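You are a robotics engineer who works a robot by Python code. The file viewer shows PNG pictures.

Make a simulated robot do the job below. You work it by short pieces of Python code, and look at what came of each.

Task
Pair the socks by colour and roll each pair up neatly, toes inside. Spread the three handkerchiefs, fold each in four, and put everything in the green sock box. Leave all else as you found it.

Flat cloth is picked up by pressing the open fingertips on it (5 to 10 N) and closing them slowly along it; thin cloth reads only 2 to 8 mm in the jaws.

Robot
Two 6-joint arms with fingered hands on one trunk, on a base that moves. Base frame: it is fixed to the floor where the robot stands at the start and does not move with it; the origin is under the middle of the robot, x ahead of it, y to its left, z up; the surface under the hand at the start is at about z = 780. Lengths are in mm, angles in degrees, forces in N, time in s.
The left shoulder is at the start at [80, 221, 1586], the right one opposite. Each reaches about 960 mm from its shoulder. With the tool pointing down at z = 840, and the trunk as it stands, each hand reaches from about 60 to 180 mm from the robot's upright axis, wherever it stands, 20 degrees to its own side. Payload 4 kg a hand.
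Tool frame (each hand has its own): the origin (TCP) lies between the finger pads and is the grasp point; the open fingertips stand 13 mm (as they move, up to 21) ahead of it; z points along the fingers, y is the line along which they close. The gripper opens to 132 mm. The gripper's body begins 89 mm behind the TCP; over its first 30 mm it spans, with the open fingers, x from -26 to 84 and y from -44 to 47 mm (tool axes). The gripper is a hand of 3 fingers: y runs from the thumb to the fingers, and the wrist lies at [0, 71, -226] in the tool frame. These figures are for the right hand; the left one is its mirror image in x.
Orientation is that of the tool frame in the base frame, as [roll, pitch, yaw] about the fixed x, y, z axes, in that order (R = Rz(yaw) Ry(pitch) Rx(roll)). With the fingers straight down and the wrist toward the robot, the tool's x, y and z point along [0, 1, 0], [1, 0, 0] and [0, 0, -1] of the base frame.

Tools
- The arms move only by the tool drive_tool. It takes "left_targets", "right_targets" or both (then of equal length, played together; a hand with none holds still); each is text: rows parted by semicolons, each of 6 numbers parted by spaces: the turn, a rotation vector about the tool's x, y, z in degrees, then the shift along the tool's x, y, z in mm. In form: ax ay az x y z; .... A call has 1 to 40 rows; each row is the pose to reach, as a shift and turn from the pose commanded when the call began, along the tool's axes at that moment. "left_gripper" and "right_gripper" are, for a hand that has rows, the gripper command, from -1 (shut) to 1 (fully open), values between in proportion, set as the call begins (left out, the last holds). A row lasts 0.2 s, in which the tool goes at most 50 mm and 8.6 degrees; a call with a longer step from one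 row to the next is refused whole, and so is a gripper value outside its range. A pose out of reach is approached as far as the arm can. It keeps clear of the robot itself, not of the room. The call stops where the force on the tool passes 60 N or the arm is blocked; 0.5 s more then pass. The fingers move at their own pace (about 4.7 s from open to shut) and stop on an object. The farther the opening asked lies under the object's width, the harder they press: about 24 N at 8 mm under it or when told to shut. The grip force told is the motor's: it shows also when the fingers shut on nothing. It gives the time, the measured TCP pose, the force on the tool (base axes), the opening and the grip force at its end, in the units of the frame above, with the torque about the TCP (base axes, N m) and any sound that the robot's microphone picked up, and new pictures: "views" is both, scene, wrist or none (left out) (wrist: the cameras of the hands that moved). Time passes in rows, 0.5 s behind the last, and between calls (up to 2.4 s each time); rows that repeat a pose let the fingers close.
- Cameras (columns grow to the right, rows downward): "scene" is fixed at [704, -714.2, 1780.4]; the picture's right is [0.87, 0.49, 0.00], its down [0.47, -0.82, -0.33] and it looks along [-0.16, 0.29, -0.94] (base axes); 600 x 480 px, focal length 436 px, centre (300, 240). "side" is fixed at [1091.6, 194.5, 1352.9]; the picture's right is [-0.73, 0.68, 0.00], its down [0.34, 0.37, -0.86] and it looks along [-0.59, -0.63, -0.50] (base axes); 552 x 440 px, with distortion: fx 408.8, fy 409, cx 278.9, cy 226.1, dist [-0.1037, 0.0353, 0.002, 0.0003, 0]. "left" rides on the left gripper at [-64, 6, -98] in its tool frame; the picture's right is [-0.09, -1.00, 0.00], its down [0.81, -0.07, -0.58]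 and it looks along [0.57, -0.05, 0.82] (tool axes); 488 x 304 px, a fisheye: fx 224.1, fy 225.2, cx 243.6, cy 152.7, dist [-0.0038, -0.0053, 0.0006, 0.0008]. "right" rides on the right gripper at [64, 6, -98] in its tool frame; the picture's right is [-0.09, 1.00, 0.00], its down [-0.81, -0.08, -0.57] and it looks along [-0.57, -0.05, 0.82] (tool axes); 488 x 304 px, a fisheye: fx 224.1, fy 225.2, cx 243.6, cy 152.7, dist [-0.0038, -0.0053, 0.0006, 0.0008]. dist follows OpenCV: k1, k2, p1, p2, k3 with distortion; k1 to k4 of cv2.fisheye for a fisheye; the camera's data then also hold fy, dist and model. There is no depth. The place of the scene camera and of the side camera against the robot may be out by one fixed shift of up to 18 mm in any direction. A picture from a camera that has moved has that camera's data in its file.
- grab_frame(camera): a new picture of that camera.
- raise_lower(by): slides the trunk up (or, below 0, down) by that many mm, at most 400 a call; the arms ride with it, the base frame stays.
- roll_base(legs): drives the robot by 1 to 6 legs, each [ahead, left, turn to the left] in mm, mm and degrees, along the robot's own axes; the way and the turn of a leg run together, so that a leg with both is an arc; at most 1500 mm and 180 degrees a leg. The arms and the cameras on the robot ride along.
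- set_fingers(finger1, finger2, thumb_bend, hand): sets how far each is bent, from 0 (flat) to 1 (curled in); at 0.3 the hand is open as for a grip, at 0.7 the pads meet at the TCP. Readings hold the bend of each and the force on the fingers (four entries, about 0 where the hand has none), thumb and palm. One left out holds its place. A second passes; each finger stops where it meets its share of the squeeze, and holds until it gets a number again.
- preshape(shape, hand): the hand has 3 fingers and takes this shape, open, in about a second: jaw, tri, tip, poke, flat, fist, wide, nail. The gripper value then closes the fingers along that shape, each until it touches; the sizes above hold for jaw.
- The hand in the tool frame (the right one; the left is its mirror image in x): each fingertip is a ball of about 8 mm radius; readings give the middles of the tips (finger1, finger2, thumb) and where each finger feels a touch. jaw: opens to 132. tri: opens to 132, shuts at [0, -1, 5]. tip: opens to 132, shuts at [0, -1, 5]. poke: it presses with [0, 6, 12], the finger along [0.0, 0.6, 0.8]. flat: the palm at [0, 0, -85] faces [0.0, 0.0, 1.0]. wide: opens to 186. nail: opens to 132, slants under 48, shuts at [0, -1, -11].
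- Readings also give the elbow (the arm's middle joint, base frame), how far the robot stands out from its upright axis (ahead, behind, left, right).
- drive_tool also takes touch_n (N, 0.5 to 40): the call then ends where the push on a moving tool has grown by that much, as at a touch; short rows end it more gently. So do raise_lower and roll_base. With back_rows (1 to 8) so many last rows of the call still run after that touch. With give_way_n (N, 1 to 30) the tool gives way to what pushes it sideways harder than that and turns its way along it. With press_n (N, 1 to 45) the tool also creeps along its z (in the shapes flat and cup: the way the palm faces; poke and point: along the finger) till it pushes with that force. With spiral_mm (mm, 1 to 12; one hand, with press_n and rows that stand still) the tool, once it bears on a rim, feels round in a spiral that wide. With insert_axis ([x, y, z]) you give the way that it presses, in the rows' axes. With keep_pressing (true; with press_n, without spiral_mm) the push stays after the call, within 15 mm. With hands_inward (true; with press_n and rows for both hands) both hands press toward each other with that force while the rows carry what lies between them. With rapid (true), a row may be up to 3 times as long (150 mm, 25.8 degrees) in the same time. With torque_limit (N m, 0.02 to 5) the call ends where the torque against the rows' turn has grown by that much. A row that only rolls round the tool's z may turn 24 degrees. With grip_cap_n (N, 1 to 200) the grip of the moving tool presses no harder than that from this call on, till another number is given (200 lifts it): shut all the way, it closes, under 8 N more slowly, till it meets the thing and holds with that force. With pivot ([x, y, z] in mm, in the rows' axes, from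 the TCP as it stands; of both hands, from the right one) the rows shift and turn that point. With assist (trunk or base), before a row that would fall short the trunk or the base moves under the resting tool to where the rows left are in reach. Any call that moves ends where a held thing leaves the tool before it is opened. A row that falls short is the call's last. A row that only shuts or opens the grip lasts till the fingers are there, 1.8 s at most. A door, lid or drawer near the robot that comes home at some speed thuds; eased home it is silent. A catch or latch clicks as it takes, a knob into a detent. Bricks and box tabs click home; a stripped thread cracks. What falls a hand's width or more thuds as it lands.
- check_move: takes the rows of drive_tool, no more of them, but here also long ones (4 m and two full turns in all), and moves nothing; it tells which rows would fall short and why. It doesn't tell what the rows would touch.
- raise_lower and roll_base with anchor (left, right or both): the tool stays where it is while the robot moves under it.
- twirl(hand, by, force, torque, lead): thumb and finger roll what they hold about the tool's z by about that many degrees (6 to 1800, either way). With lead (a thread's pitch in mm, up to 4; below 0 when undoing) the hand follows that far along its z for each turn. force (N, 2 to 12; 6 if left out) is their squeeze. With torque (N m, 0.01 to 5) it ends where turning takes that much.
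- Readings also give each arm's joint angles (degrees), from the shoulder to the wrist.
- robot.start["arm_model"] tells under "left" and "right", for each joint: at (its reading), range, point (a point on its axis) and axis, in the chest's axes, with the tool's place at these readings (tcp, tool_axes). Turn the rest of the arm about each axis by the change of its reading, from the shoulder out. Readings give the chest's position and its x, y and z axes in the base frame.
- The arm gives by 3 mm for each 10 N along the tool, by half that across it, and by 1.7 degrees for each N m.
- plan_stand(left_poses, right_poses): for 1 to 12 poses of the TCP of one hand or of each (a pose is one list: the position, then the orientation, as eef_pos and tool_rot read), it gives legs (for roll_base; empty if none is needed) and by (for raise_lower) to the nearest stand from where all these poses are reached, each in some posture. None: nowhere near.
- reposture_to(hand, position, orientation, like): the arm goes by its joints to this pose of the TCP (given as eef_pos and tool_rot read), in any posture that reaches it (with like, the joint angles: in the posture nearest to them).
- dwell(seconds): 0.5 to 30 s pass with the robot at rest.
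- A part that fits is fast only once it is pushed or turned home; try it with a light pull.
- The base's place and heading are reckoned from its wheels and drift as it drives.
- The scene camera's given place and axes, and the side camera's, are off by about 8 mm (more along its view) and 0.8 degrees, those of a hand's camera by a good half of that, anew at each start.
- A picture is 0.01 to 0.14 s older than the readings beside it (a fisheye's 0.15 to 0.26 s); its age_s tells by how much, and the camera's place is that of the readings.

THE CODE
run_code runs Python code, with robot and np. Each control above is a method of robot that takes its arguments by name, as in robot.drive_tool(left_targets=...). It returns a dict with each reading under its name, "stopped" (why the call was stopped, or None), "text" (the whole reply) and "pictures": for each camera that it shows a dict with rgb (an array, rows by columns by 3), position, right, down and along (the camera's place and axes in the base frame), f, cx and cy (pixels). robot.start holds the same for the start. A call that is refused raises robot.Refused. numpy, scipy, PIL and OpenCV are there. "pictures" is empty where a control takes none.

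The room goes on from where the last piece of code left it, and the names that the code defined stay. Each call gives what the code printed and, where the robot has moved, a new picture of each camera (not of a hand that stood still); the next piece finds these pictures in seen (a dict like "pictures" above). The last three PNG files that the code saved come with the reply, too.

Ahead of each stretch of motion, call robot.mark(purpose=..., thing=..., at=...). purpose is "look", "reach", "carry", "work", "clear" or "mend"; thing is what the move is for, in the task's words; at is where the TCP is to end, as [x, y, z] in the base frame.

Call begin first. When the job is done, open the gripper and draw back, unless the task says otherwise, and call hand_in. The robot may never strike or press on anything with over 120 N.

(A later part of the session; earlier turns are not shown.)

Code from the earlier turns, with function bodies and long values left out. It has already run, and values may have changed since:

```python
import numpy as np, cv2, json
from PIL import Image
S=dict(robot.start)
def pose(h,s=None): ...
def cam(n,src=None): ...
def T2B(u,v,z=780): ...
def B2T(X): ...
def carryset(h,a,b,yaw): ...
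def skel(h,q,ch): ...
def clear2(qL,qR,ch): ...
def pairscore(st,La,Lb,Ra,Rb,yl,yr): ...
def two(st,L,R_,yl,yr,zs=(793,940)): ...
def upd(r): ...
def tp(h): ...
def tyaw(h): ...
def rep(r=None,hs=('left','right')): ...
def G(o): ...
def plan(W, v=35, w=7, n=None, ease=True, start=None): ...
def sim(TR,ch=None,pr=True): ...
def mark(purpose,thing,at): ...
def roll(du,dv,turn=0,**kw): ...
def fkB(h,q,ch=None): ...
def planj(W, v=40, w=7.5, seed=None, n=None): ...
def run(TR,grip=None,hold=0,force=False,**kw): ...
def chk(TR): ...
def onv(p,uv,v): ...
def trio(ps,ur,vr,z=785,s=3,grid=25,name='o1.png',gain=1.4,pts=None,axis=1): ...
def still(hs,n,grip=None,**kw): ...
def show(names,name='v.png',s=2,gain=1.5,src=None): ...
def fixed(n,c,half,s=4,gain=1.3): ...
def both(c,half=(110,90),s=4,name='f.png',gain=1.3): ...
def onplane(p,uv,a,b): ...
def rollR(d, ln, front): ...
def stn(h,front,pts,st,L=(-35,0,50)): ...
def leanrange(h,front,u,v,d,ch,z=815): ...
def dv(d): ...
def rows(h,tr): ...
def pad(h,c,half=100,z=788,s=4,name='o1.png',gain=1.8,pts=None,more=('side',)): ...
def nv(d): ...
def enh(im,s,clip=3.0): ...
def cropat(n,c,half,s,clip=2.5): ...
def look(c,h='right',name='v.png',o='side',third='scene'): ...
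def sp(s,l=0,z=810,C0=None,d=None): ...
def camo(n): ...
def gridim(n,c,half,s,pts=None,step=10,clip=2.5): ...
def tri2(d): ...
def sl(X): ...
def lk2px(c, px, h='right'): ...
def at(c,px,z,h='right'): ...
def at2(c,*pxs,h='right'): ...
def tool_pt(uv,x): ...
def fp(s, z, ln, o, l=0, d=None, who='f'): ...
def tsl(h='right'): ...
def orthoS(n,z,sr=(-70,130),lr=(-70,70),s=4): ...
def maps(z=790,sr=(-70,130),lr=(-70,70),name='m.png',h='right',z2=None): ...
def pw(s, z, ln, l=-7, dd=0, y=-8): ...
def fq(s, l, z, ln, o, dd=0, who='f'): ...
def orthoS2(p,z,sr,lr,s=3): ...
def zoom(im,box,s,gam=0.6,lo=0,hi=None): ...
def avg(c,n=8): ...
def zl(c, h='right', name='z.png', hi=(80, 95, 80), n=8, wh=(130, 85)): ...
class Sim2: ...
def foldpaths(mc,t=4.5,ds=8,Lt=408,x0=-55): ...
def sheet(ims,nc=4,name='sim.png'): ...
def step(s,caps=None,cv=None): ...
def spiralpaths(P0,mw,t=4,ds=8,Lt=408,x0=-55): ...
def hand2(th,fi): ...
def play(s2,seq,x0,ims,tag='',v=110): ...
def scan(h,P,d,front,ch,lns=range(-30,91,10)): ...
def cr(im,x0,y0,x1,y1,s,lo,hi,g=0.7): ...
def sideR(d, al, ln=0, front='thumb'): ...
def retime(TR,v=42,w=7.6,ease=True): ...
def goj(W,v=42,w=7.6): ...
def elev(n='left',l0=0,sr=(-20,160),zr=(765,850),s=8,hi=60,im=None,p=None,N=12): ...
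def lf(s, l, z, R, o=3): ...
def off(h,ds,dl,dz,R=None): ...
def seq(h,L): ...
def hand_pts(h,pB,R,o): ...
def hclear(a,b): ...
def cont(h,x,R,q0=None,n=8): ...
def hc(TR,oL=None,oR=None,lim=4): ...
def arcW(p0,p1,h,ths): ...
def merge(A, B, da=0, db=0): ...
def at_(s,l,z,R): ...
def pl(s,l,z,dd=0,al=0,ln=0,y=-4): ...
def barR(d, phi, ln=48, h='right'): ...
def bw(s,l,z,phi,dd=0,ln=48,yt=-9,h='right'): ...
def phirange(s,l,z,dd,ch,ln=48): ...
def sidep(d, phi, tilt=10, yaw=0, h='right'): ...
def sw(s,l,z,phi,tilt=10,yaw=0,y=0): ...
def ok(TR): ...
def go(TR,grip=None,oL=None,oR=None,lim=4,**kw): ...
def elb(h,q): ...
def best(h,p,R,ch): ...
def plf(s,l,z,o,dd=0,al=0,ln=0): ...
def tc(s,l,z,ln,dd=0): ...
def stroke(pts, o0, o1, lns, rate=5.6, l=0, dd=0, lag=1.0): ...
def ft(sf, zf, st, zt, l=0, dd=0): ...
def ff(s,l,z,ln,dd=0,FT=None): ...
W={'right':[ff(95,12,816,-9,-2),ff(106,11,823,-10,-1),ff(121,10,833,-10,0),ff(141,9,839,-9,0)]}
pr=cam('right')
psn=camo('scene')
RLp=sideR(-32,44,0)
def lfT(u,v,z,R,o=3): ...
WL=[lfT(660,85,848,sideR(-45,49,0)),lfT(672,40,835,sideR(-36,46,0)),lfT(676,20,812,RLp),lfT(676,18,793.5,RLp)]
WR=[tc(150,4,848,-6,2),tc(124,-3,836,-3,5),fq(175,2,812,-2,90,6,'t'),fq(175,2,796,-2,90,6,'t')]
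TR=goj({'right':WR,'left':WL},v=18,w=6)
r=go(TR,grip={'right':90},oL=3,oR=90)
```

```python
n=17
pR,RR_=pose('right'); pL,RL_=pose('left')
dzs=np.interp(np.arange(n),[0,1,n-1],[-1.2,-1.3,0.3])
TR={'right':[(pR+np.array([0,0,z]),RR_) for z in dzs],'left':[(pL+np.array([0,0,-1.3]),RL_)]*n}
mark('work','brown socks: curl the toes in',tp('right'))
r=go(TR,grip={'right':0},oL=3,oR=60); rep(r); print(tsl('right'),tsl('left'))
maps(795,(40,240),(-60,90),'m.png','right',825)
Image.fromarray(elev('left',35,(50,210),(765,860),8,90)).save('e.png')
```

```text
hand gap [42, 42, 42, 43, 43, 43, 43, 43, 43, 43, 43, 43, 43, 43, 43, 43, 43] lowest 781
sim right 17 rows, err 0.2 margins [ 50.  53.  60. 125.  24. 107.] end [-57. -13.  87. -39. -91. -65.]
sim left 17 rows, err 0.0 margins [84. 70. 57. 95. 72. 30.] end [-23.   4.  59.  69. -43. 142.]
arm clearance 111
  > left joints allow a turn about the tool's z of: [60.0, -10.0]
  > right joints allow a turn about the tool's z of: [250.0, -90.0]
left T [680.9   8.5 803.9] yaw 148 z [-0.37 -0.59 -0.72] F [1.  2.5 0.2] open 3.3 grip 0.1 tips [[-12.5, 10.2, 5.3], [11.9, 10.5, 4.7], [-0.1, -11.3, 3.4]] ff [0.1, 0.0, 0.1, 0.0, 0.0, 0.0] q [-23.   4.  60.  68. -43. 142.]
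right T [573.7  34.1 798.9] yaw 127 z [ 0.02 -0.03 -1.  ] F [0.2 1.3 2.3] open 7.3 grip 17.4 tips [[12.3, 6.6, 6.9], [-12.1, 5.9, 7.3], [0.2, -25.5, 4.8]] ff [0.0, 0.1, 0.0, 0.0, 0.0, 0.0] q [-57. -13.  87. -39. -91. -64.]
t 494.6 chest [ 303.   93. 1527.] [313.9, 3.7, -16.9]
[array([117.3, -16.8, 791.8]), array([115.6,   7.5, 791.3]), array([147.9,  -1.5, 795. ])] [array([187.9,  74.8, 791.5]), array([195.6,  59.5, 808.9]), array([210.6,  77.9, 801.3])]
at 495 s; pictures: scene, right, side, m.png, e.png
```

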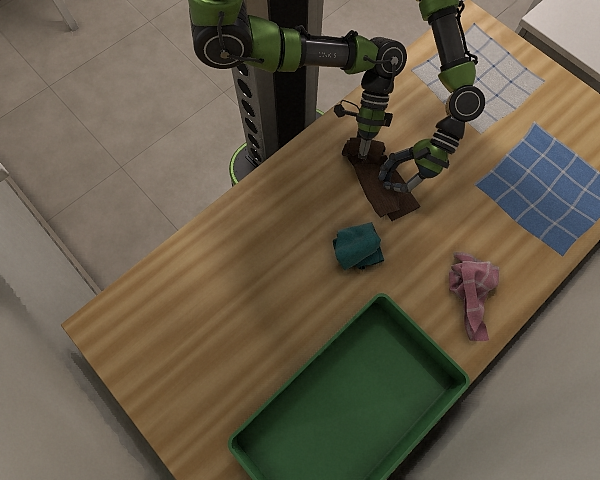

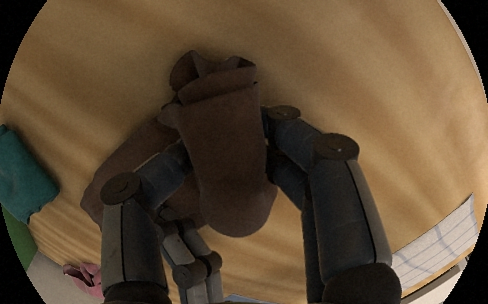

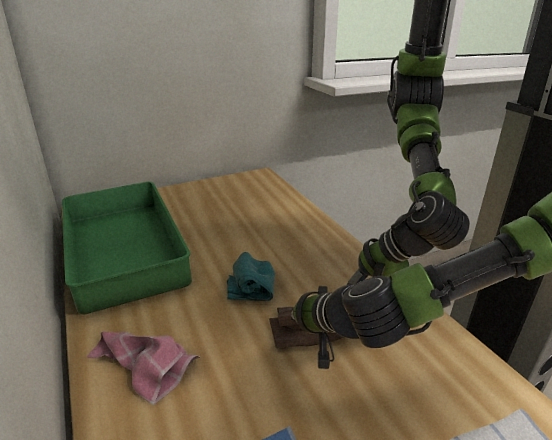

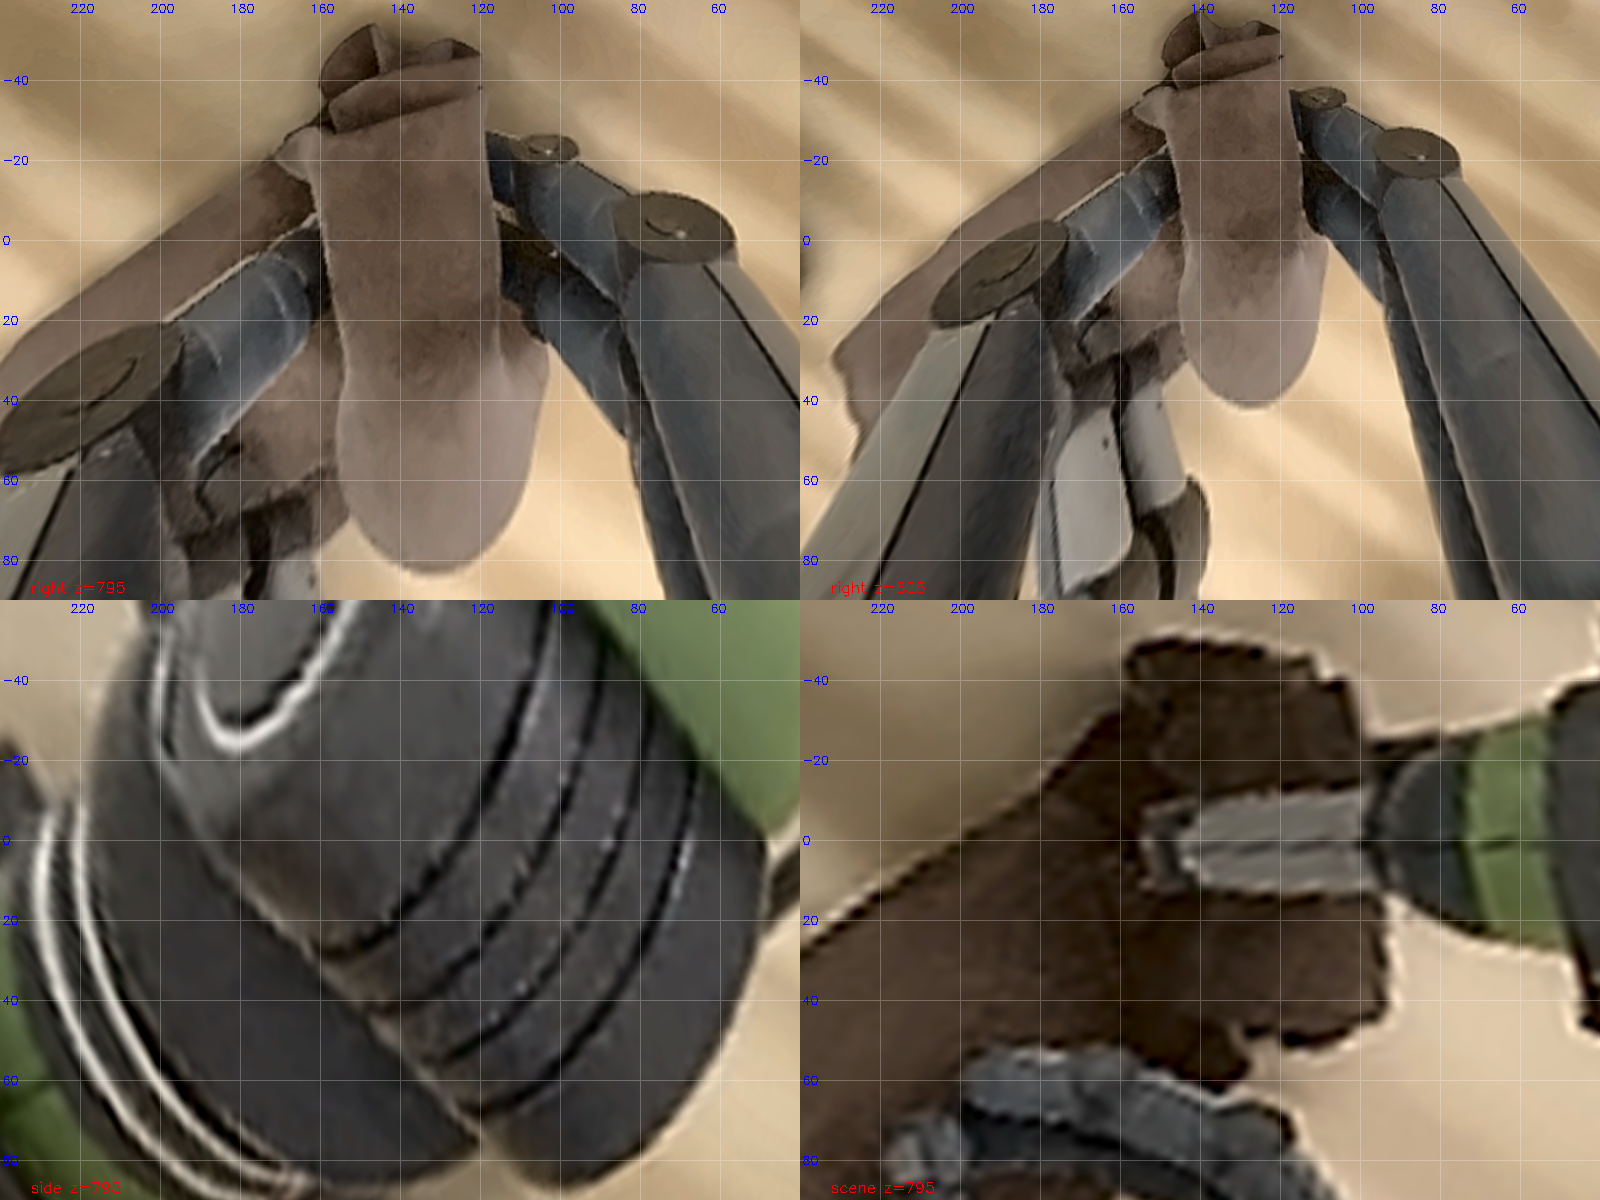

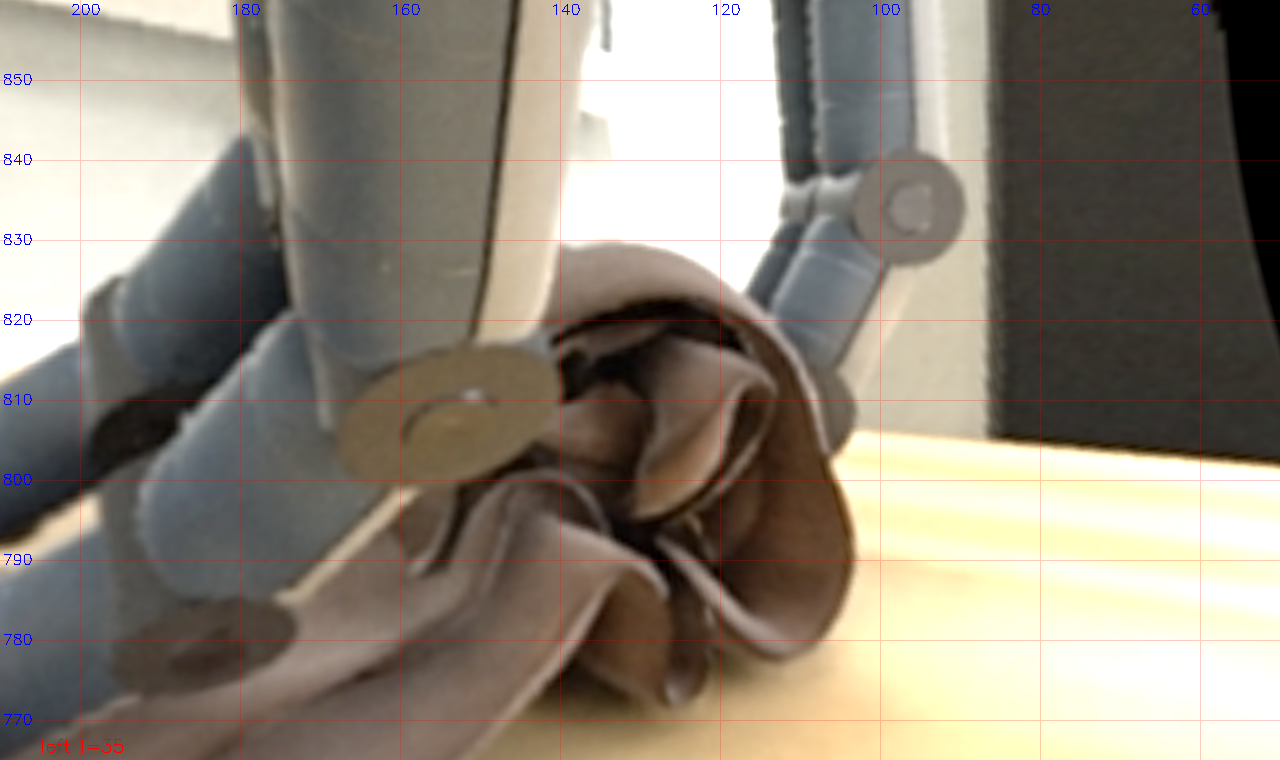

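```python
mark('work','brown socks: draw the pleats out',sp(112,-16,803))
r=go(plan({'left':[off('left',0,0,-2.2)]},n=2,ease=False)); print(B2T(S['left_ft_force']).round(1),tsl('left'))
y=-9
W={'right':[pw(132,-3,797,-2,dd=6,y=y) if False else pw(132,797,-2,-3,6,y),pw(126,800,0,-8,16,y),pw(113,801,2,-18,31,y)]}
TR=plan(W,v=5,w=3.5)
r=go(TR,grip={'right':17},oL=3,oR=17); rep(r); print(tsl('right'),tsl('left'))
maps(795,(40,290),(-70,120),'m.png','right',825)
Image.fromarray(elev('left',25,(40,200),(765,860),8,90)).save('e.png')
```

```text
hand gap [45, 45] lowest 780
sim left 2 rows, err 0.0 margins [84. 70. 56. 95. 73. 30.] end [-23.   4.  58.  69. -42. 142.]
arm clearance 112
[0.6 1.9 3.7] [array([188. ,  74.5, 790.2]), array([195.6,  59.2, 807.6]), array([210.6,  77.6, 800. ])]
hand gap [45, 44, 44, 44, 43, 43, 43, 43, 43, 43] lowest 781
sim right 10 rows, err 0.2 margins [ 47.  46.  52. 125.  24.  90.] end [-60. -20.  95. -39. -76. -82.]
arm clearance 108
  > right joints allow a turn about the tool's z of: [90.0, -60.0]
left T [681.2   8.2 802.9] yaw 148 z [-0.38 -0.59 -0.72] F [0.2 3.  3.7] open 3.0 grip 0.0 tips [[-12.5, 10.2, 5.3], [11.9, 10.5, 4.7], [-0.1, -11.3, 3.4]] ff [0.0, 0.1, 0.0, 0.0, 0.0, 0.1] q [-22.   4.  59.  69. -43. 142.]
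right T [548.5  39.4 805.5] yaw 152 z [-0.03  0.02 -1.  ] F [ 0.8  0.1 -0.2] open 13.5 grip 0.7 tips [[12.1, 15.2, 4.9], [-12.2, 16.3, 5.0], [-0.3, -15.1, 3.6]] ff [0.0, 0.0, 0.0, 0.0, 0.1, 0.0] q [-60. -20.  95. -39. -77. -82.]
t 499.0 chest [ 303.   93. 1527.] [313.9, 3.7, -16.9]
[array([ 97.9, -41. , 801.2]), array([ 84.5, -20.8, 801.2]), array([117.5, -14.8, 801.3])] [array([188.4,  74.9, 790.5]), array([196. ,  59.6, 807.9]), array([211. ,  78. , 800.3])]
at 501 s; pictures: scene, right, side, m.png, e.png
```

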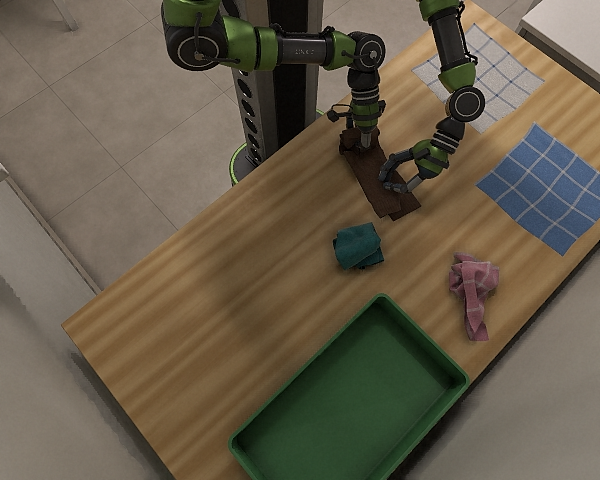

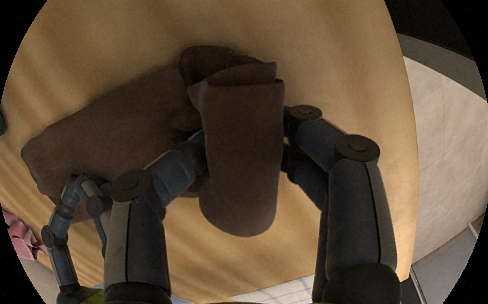

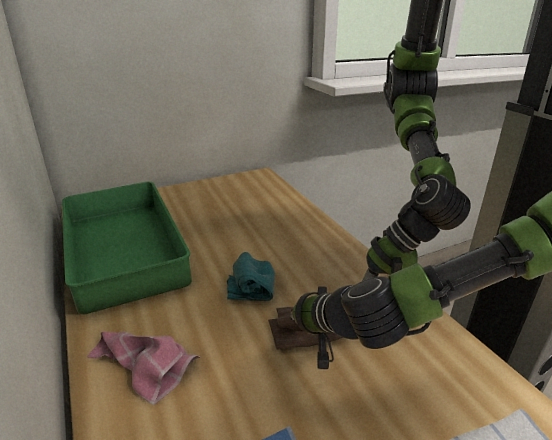

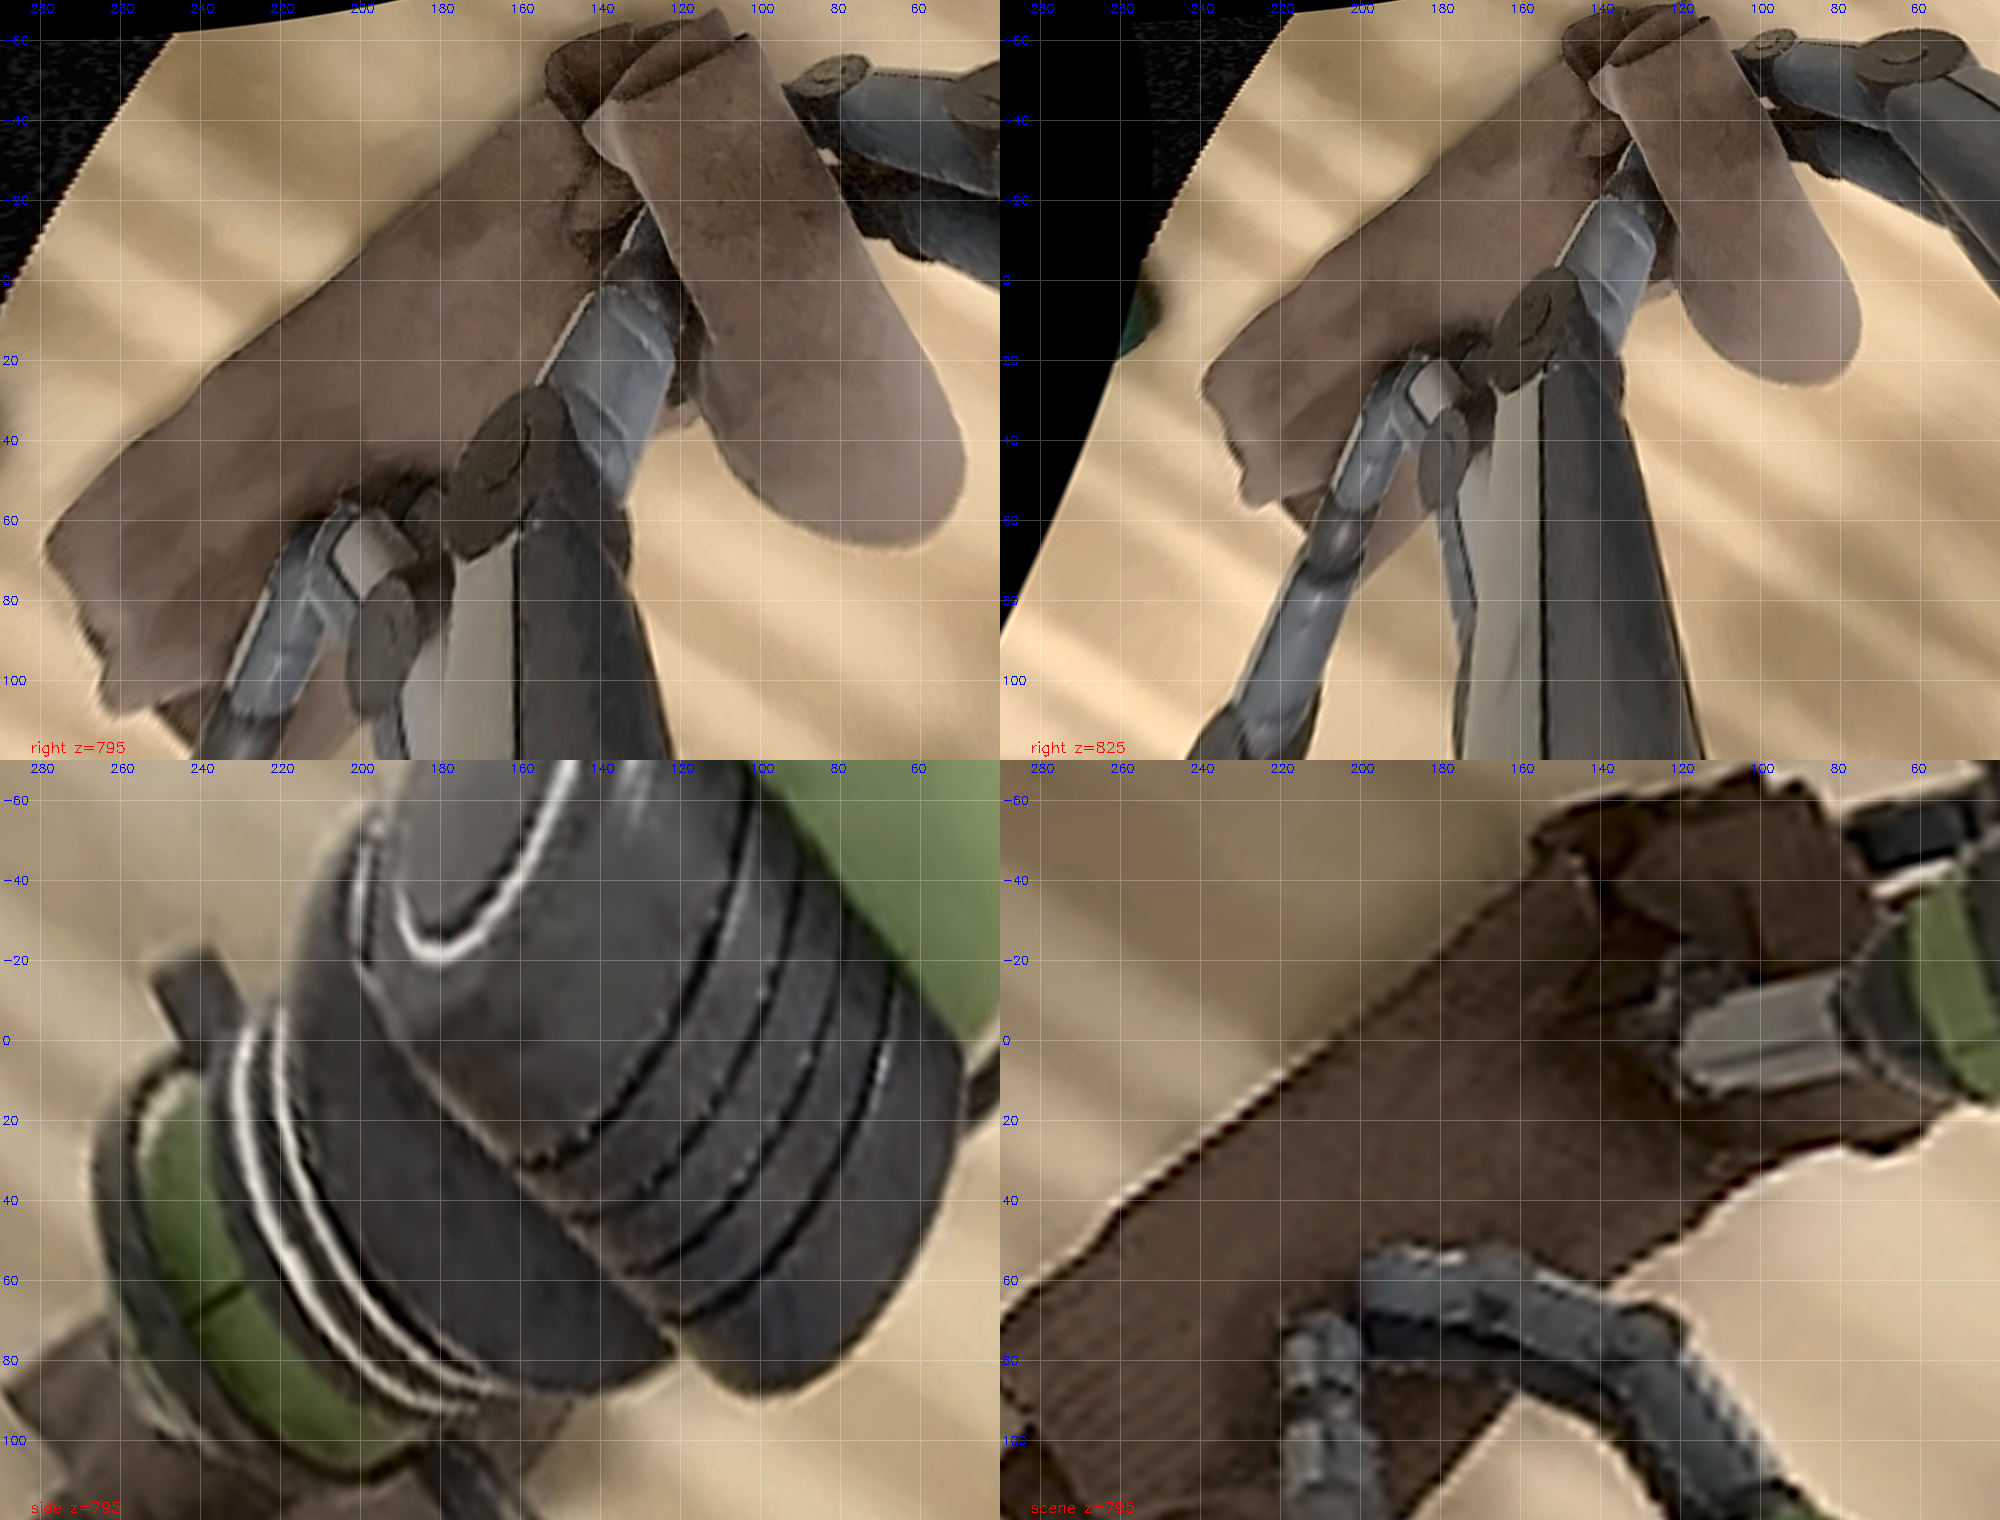

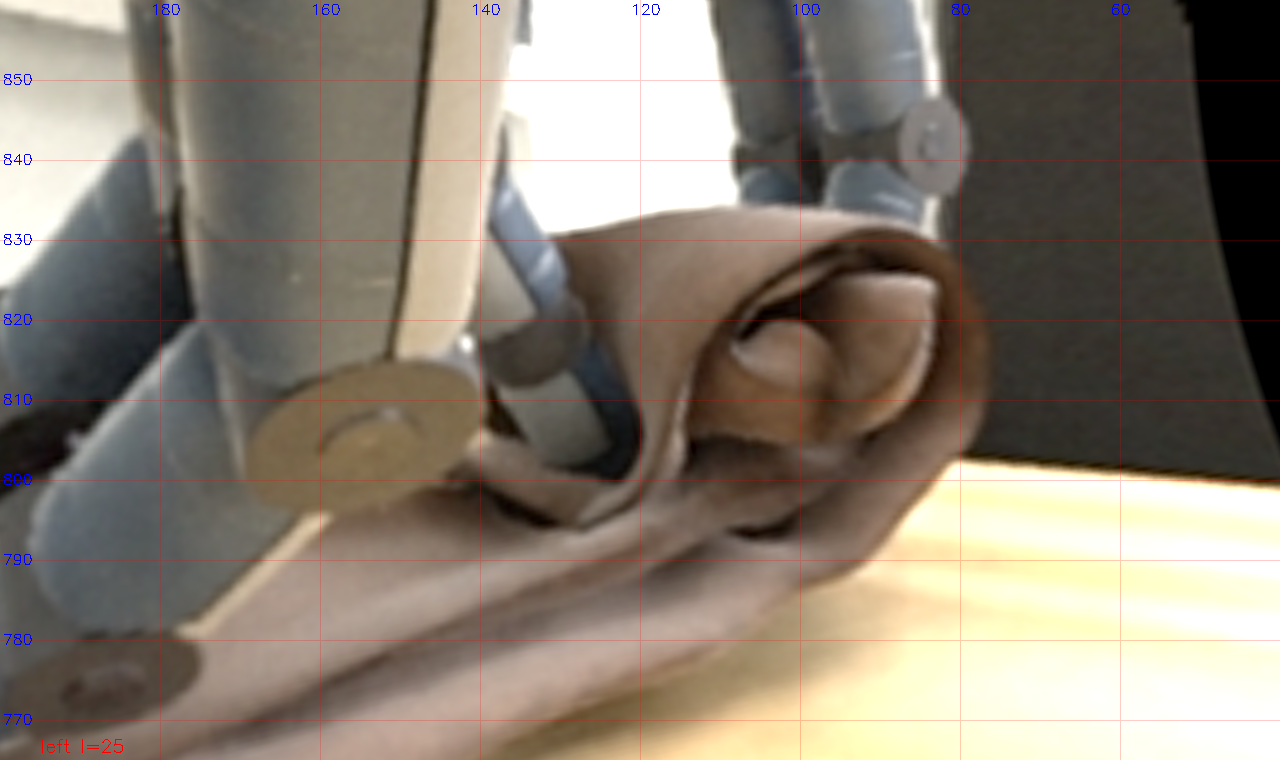

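```python
Pp=np.array(sp(104,-23,0)[:2]); Dn=-18
Cn=Pp-100*dv(Dn)-2.5*nv(Dn); C=Cn; D=Dn; print(C,tsl('right'))
RLo=sideR(-22,52,0)
WL=[lfT(676,30,815,RLp),lf(205,95,846,sideR(-26,49,0)),lf(175,112,854,RLo)]
TRl=goj({'left':WL},v=22,w=6)['left']
y=-1
WR=[pw(101,812,12,2,-7,y),pw(108,830,38,2,0,y),pw(128,840,62,1,8,y),pw(150,832,70,0,11,y)]
TRr=goj({'right':WR},v=18,w=7)['right']
TRr=[pose('right')]*4+TRr; TRl=TRl+[TRl[-1]]*(len(TRr)-len(TRl))
TR={'right':TRr,'left':TRl}
mark('work','brown socks: roll the toes in',WR[-1][0])
r=go(TR,grip={'right':0},oL=3,oR=10); rep(r); print(tsl('right'))
maps(790,(60,310),(-80,80),'m.png','right',820)
Image.fromarray(elev('left',40,(70,250),(765,875),7,90)).save('e.png')
```

```text
[451.97091776  68.53278315] [array([ 83.6,  -7.1, 801.2]), array([ 86.7,  17. , 801.2]), array([ 1.156e+02, -2.000e-01,  8.013e+02])]
left path box [660.   8. 804.] [685. 114. 866.]
right path box [540.  22. 806.] [598.  43. 844.]
hand gap [46, 48, 54, 63, 71, 76, 78, 75, 70, 64, 61, 59, 59, 58, 60, 60] lowest 790
sim right 16 rows, err 0.1 margins [ 47.  45.  42. 125.  24.  13.] end [ -17.   17.   44.   12.  -88. -159.]
sim left 16 rows, err 0.3 margins [85. 55. 60. 96. 57. 24.] end [ -2. -11.  82.  68. -58. 148.]
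arm clearance 97
  > left joints allow a turn about the tool's z of: [100.0, -10.0]
  > right joints allow a turn about the tool's z of: [40.0, -10.0]
left T [659.3 114.5 865. ] yaw 158 z [-0.29 -0.73 -0.62] F [ 1.9  2.3 -1.2] open 3.0 grip 0.0 tips [[-12.5, 10.2, 5.3], [11.9, 10.5, 4.7], [-0.1, -11.3, 3.4]] ff [0.1, 0.1, 0.0, 0.0, 0.1, 0.0] q [ -1. -11.  82.  68. -58. 147.]
right T [598.4  21.4 834.7] yaw 173 z [-0.93  0.11 -0.35] F [-0.4 -0.8 -0.9] open 11.2 grip 24.2 tips [[12.3, 11.3, 4.4], [-12.1, 12.4, 4.3], [0.2, -8.3, 0.8]] ff [0.0, 0.0, 0.0, 0.1, 0.0, 0.0] q [ -18.   16.   46.   12.  -89. -158.]
t 504.5 chest [ 304.   93. 1527.] [314.0, 3.7, -16.9]
[array([148.3, -13.2, 843.8]), array([143.3,  10.7, 844.8]), array([1.560e+02, 6.000e-01, 8.266e+02])]
at 505 s; pictures: scene, right, left, side, m.png, e.png
```

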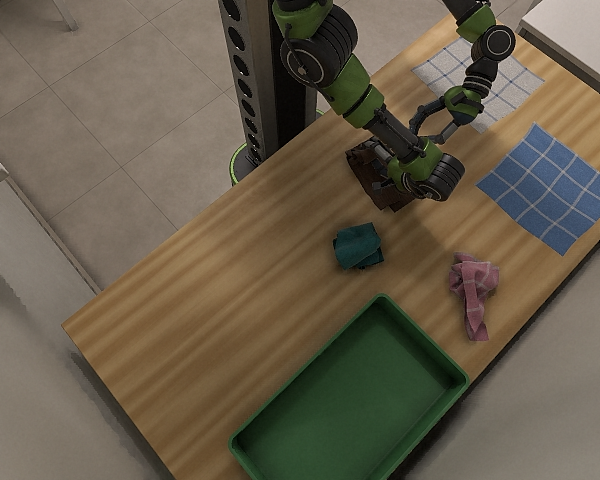

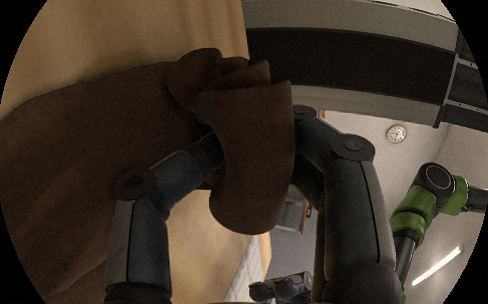

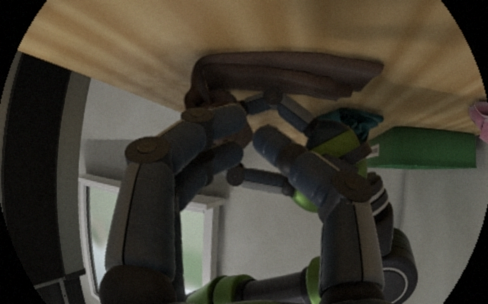

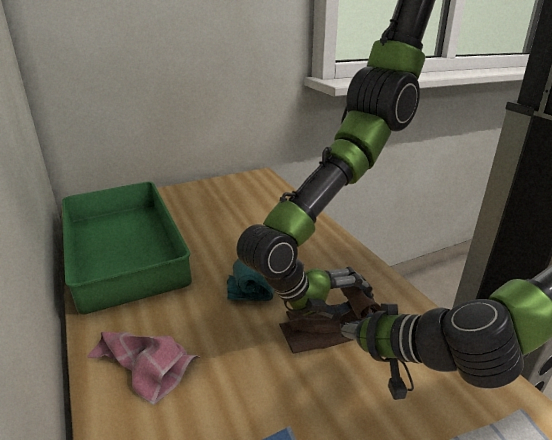

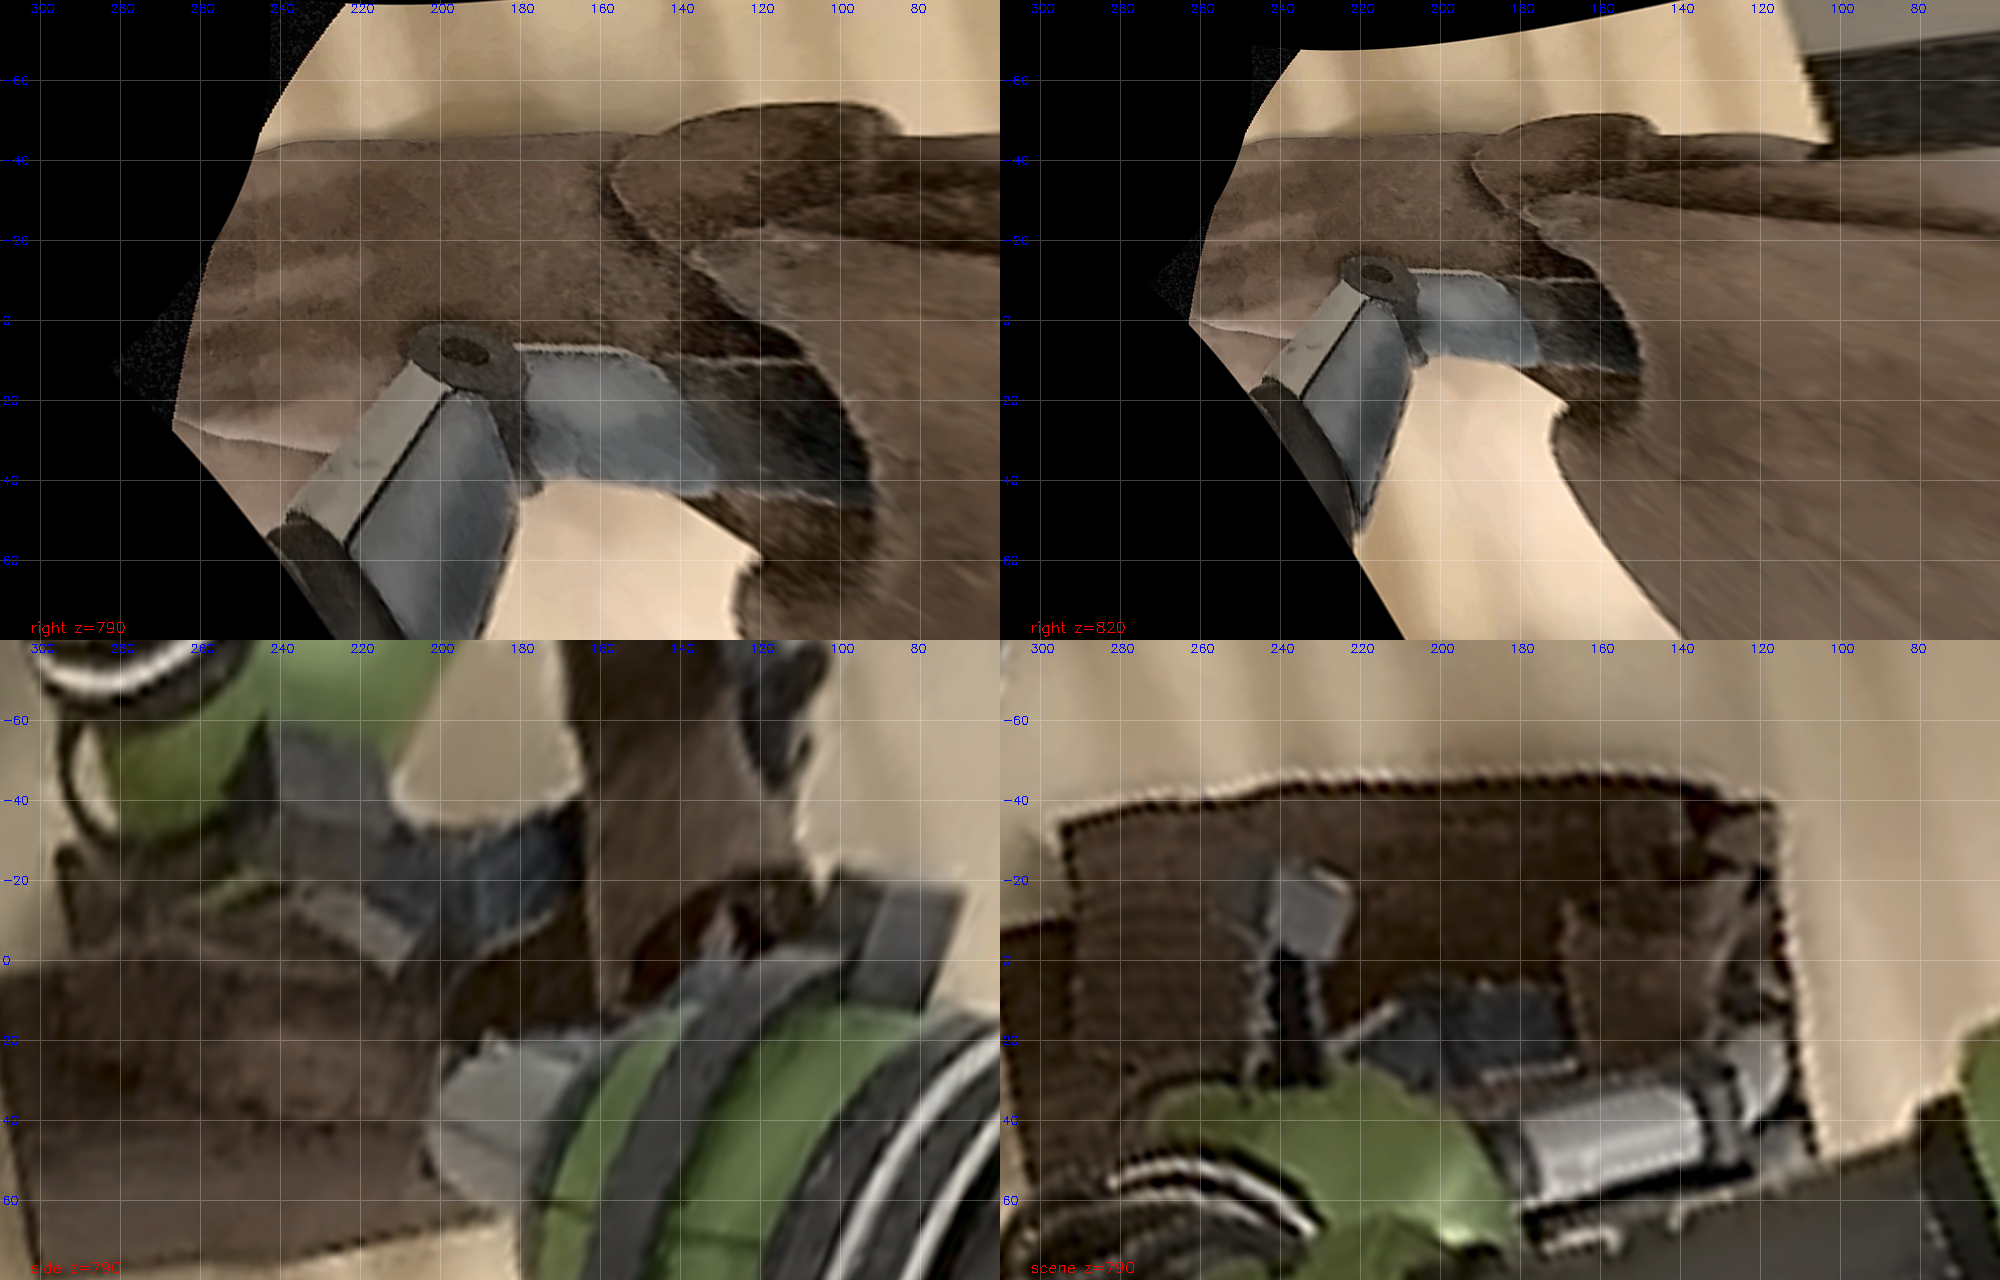

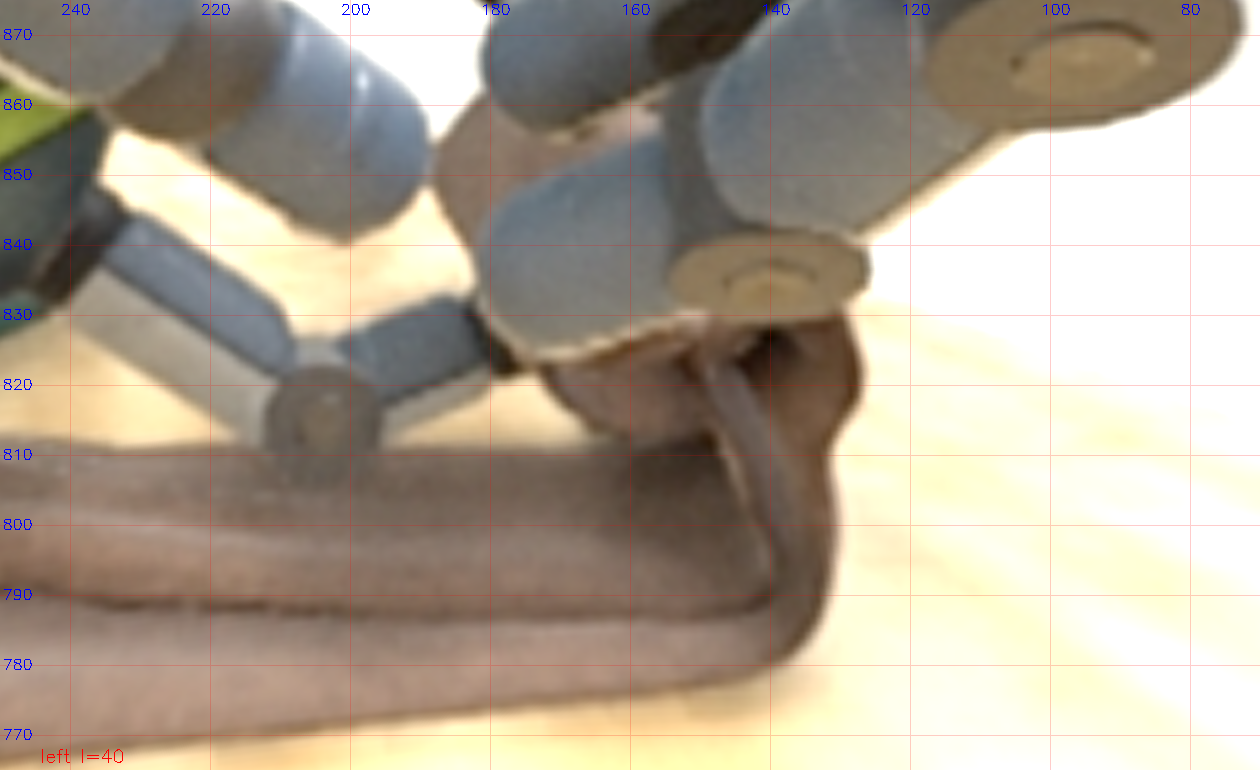

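```python
y=2
RLq=sideR(-14,54,0)
WR=[pw(138,832,70,0,10,y),pw(131,825,67,-1,9,y),pw(135,816,62,-1,9,y)]
WL=[lf(160,92,862,sideR(-18,53,0)),lf(146,72,860,RLq),lf(140,60,856,RLq)]
TR=goj({'right':WR,'left':WL},v=12,w=4)
mark('work','brown socks: set the core down',WR[-1][0])
r=go(TR,oL=3,oR=10); rep(r); print(tsl('right'),tsl('left'))
maps(790,(60,310),(-80,80),'m.png','right',820)
Image.fromarray(elev('left',40,(70,250),(765,875),7,90)).save('e.png')
```

```text
right path box [581.  22. 816.] [598.  26. 835.]
left path box [612.  77. 865.] [659. 114. 874.]
hand gap [56, 48, 39, 31, 22, 14, 12] lowest 781
sim right 7 rows, err 0.2 margins [ 88.  75.  43. 151.  26.  13.] end [ -19.    9.   57.   10.  -85. -155.]
sim left 7 rows, err 0.1 margins [95. 46. 58. 91. 58. 20.] end [-12. -20.  89.  73. -42. 152.]
arm clearance 67
  > left joints allow a turn about the tool's z of: [120.0, -10.0]
  > right joints allow a turn about the tool's z of: [60.0, -10.0]
left T [612.5  76.9 868.2] yaw 166 z [-0.2  -0.79 -0.58] F [ 1.5  2.5 -0.8] open 3.0 grip 0.0 tips [[-12.5, 10.2, 5.3], [11.9, 10.5, 4.7], [-0.1, -11.3, 3.4]] ff [0.0, 0.0, 0.0, 0.1, 0.0, 0.0] q [-12. -20.  89.  73. -43. 152.]
right T [585.   25.5 816.6] yaw 171 z [-0.87  0.14 -0.47] F [-0.7 -1.5 -1.3] open 11.2 grip 24.0 tips [[12.3, 11.3, 4.4], [-12.1, 12.4, 4.3], [0.2, -8.3, 0.8]] ff [0.0, 0.0, 0.0, 0.0, 0.0, 0.1] q [ -19.    8.   57.   10.  -85. -154.]
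t 506.5 chest [ 304.   93. 1527.] [314.0, 3.7, -16.9]
[array([132.7, -13.4, 824.5]), array([128.5,  10.6, 825.5]), array([1.431e+02, 5.000e-01, 8.089e+02])] [array([139.7,  59.8, 855. ]), array([140.4,  46.1, 875.1]), array([161.6,  55.6, 866.1])]
at 512 s; pictures: scene, right, left, side, m.png, e.png
```

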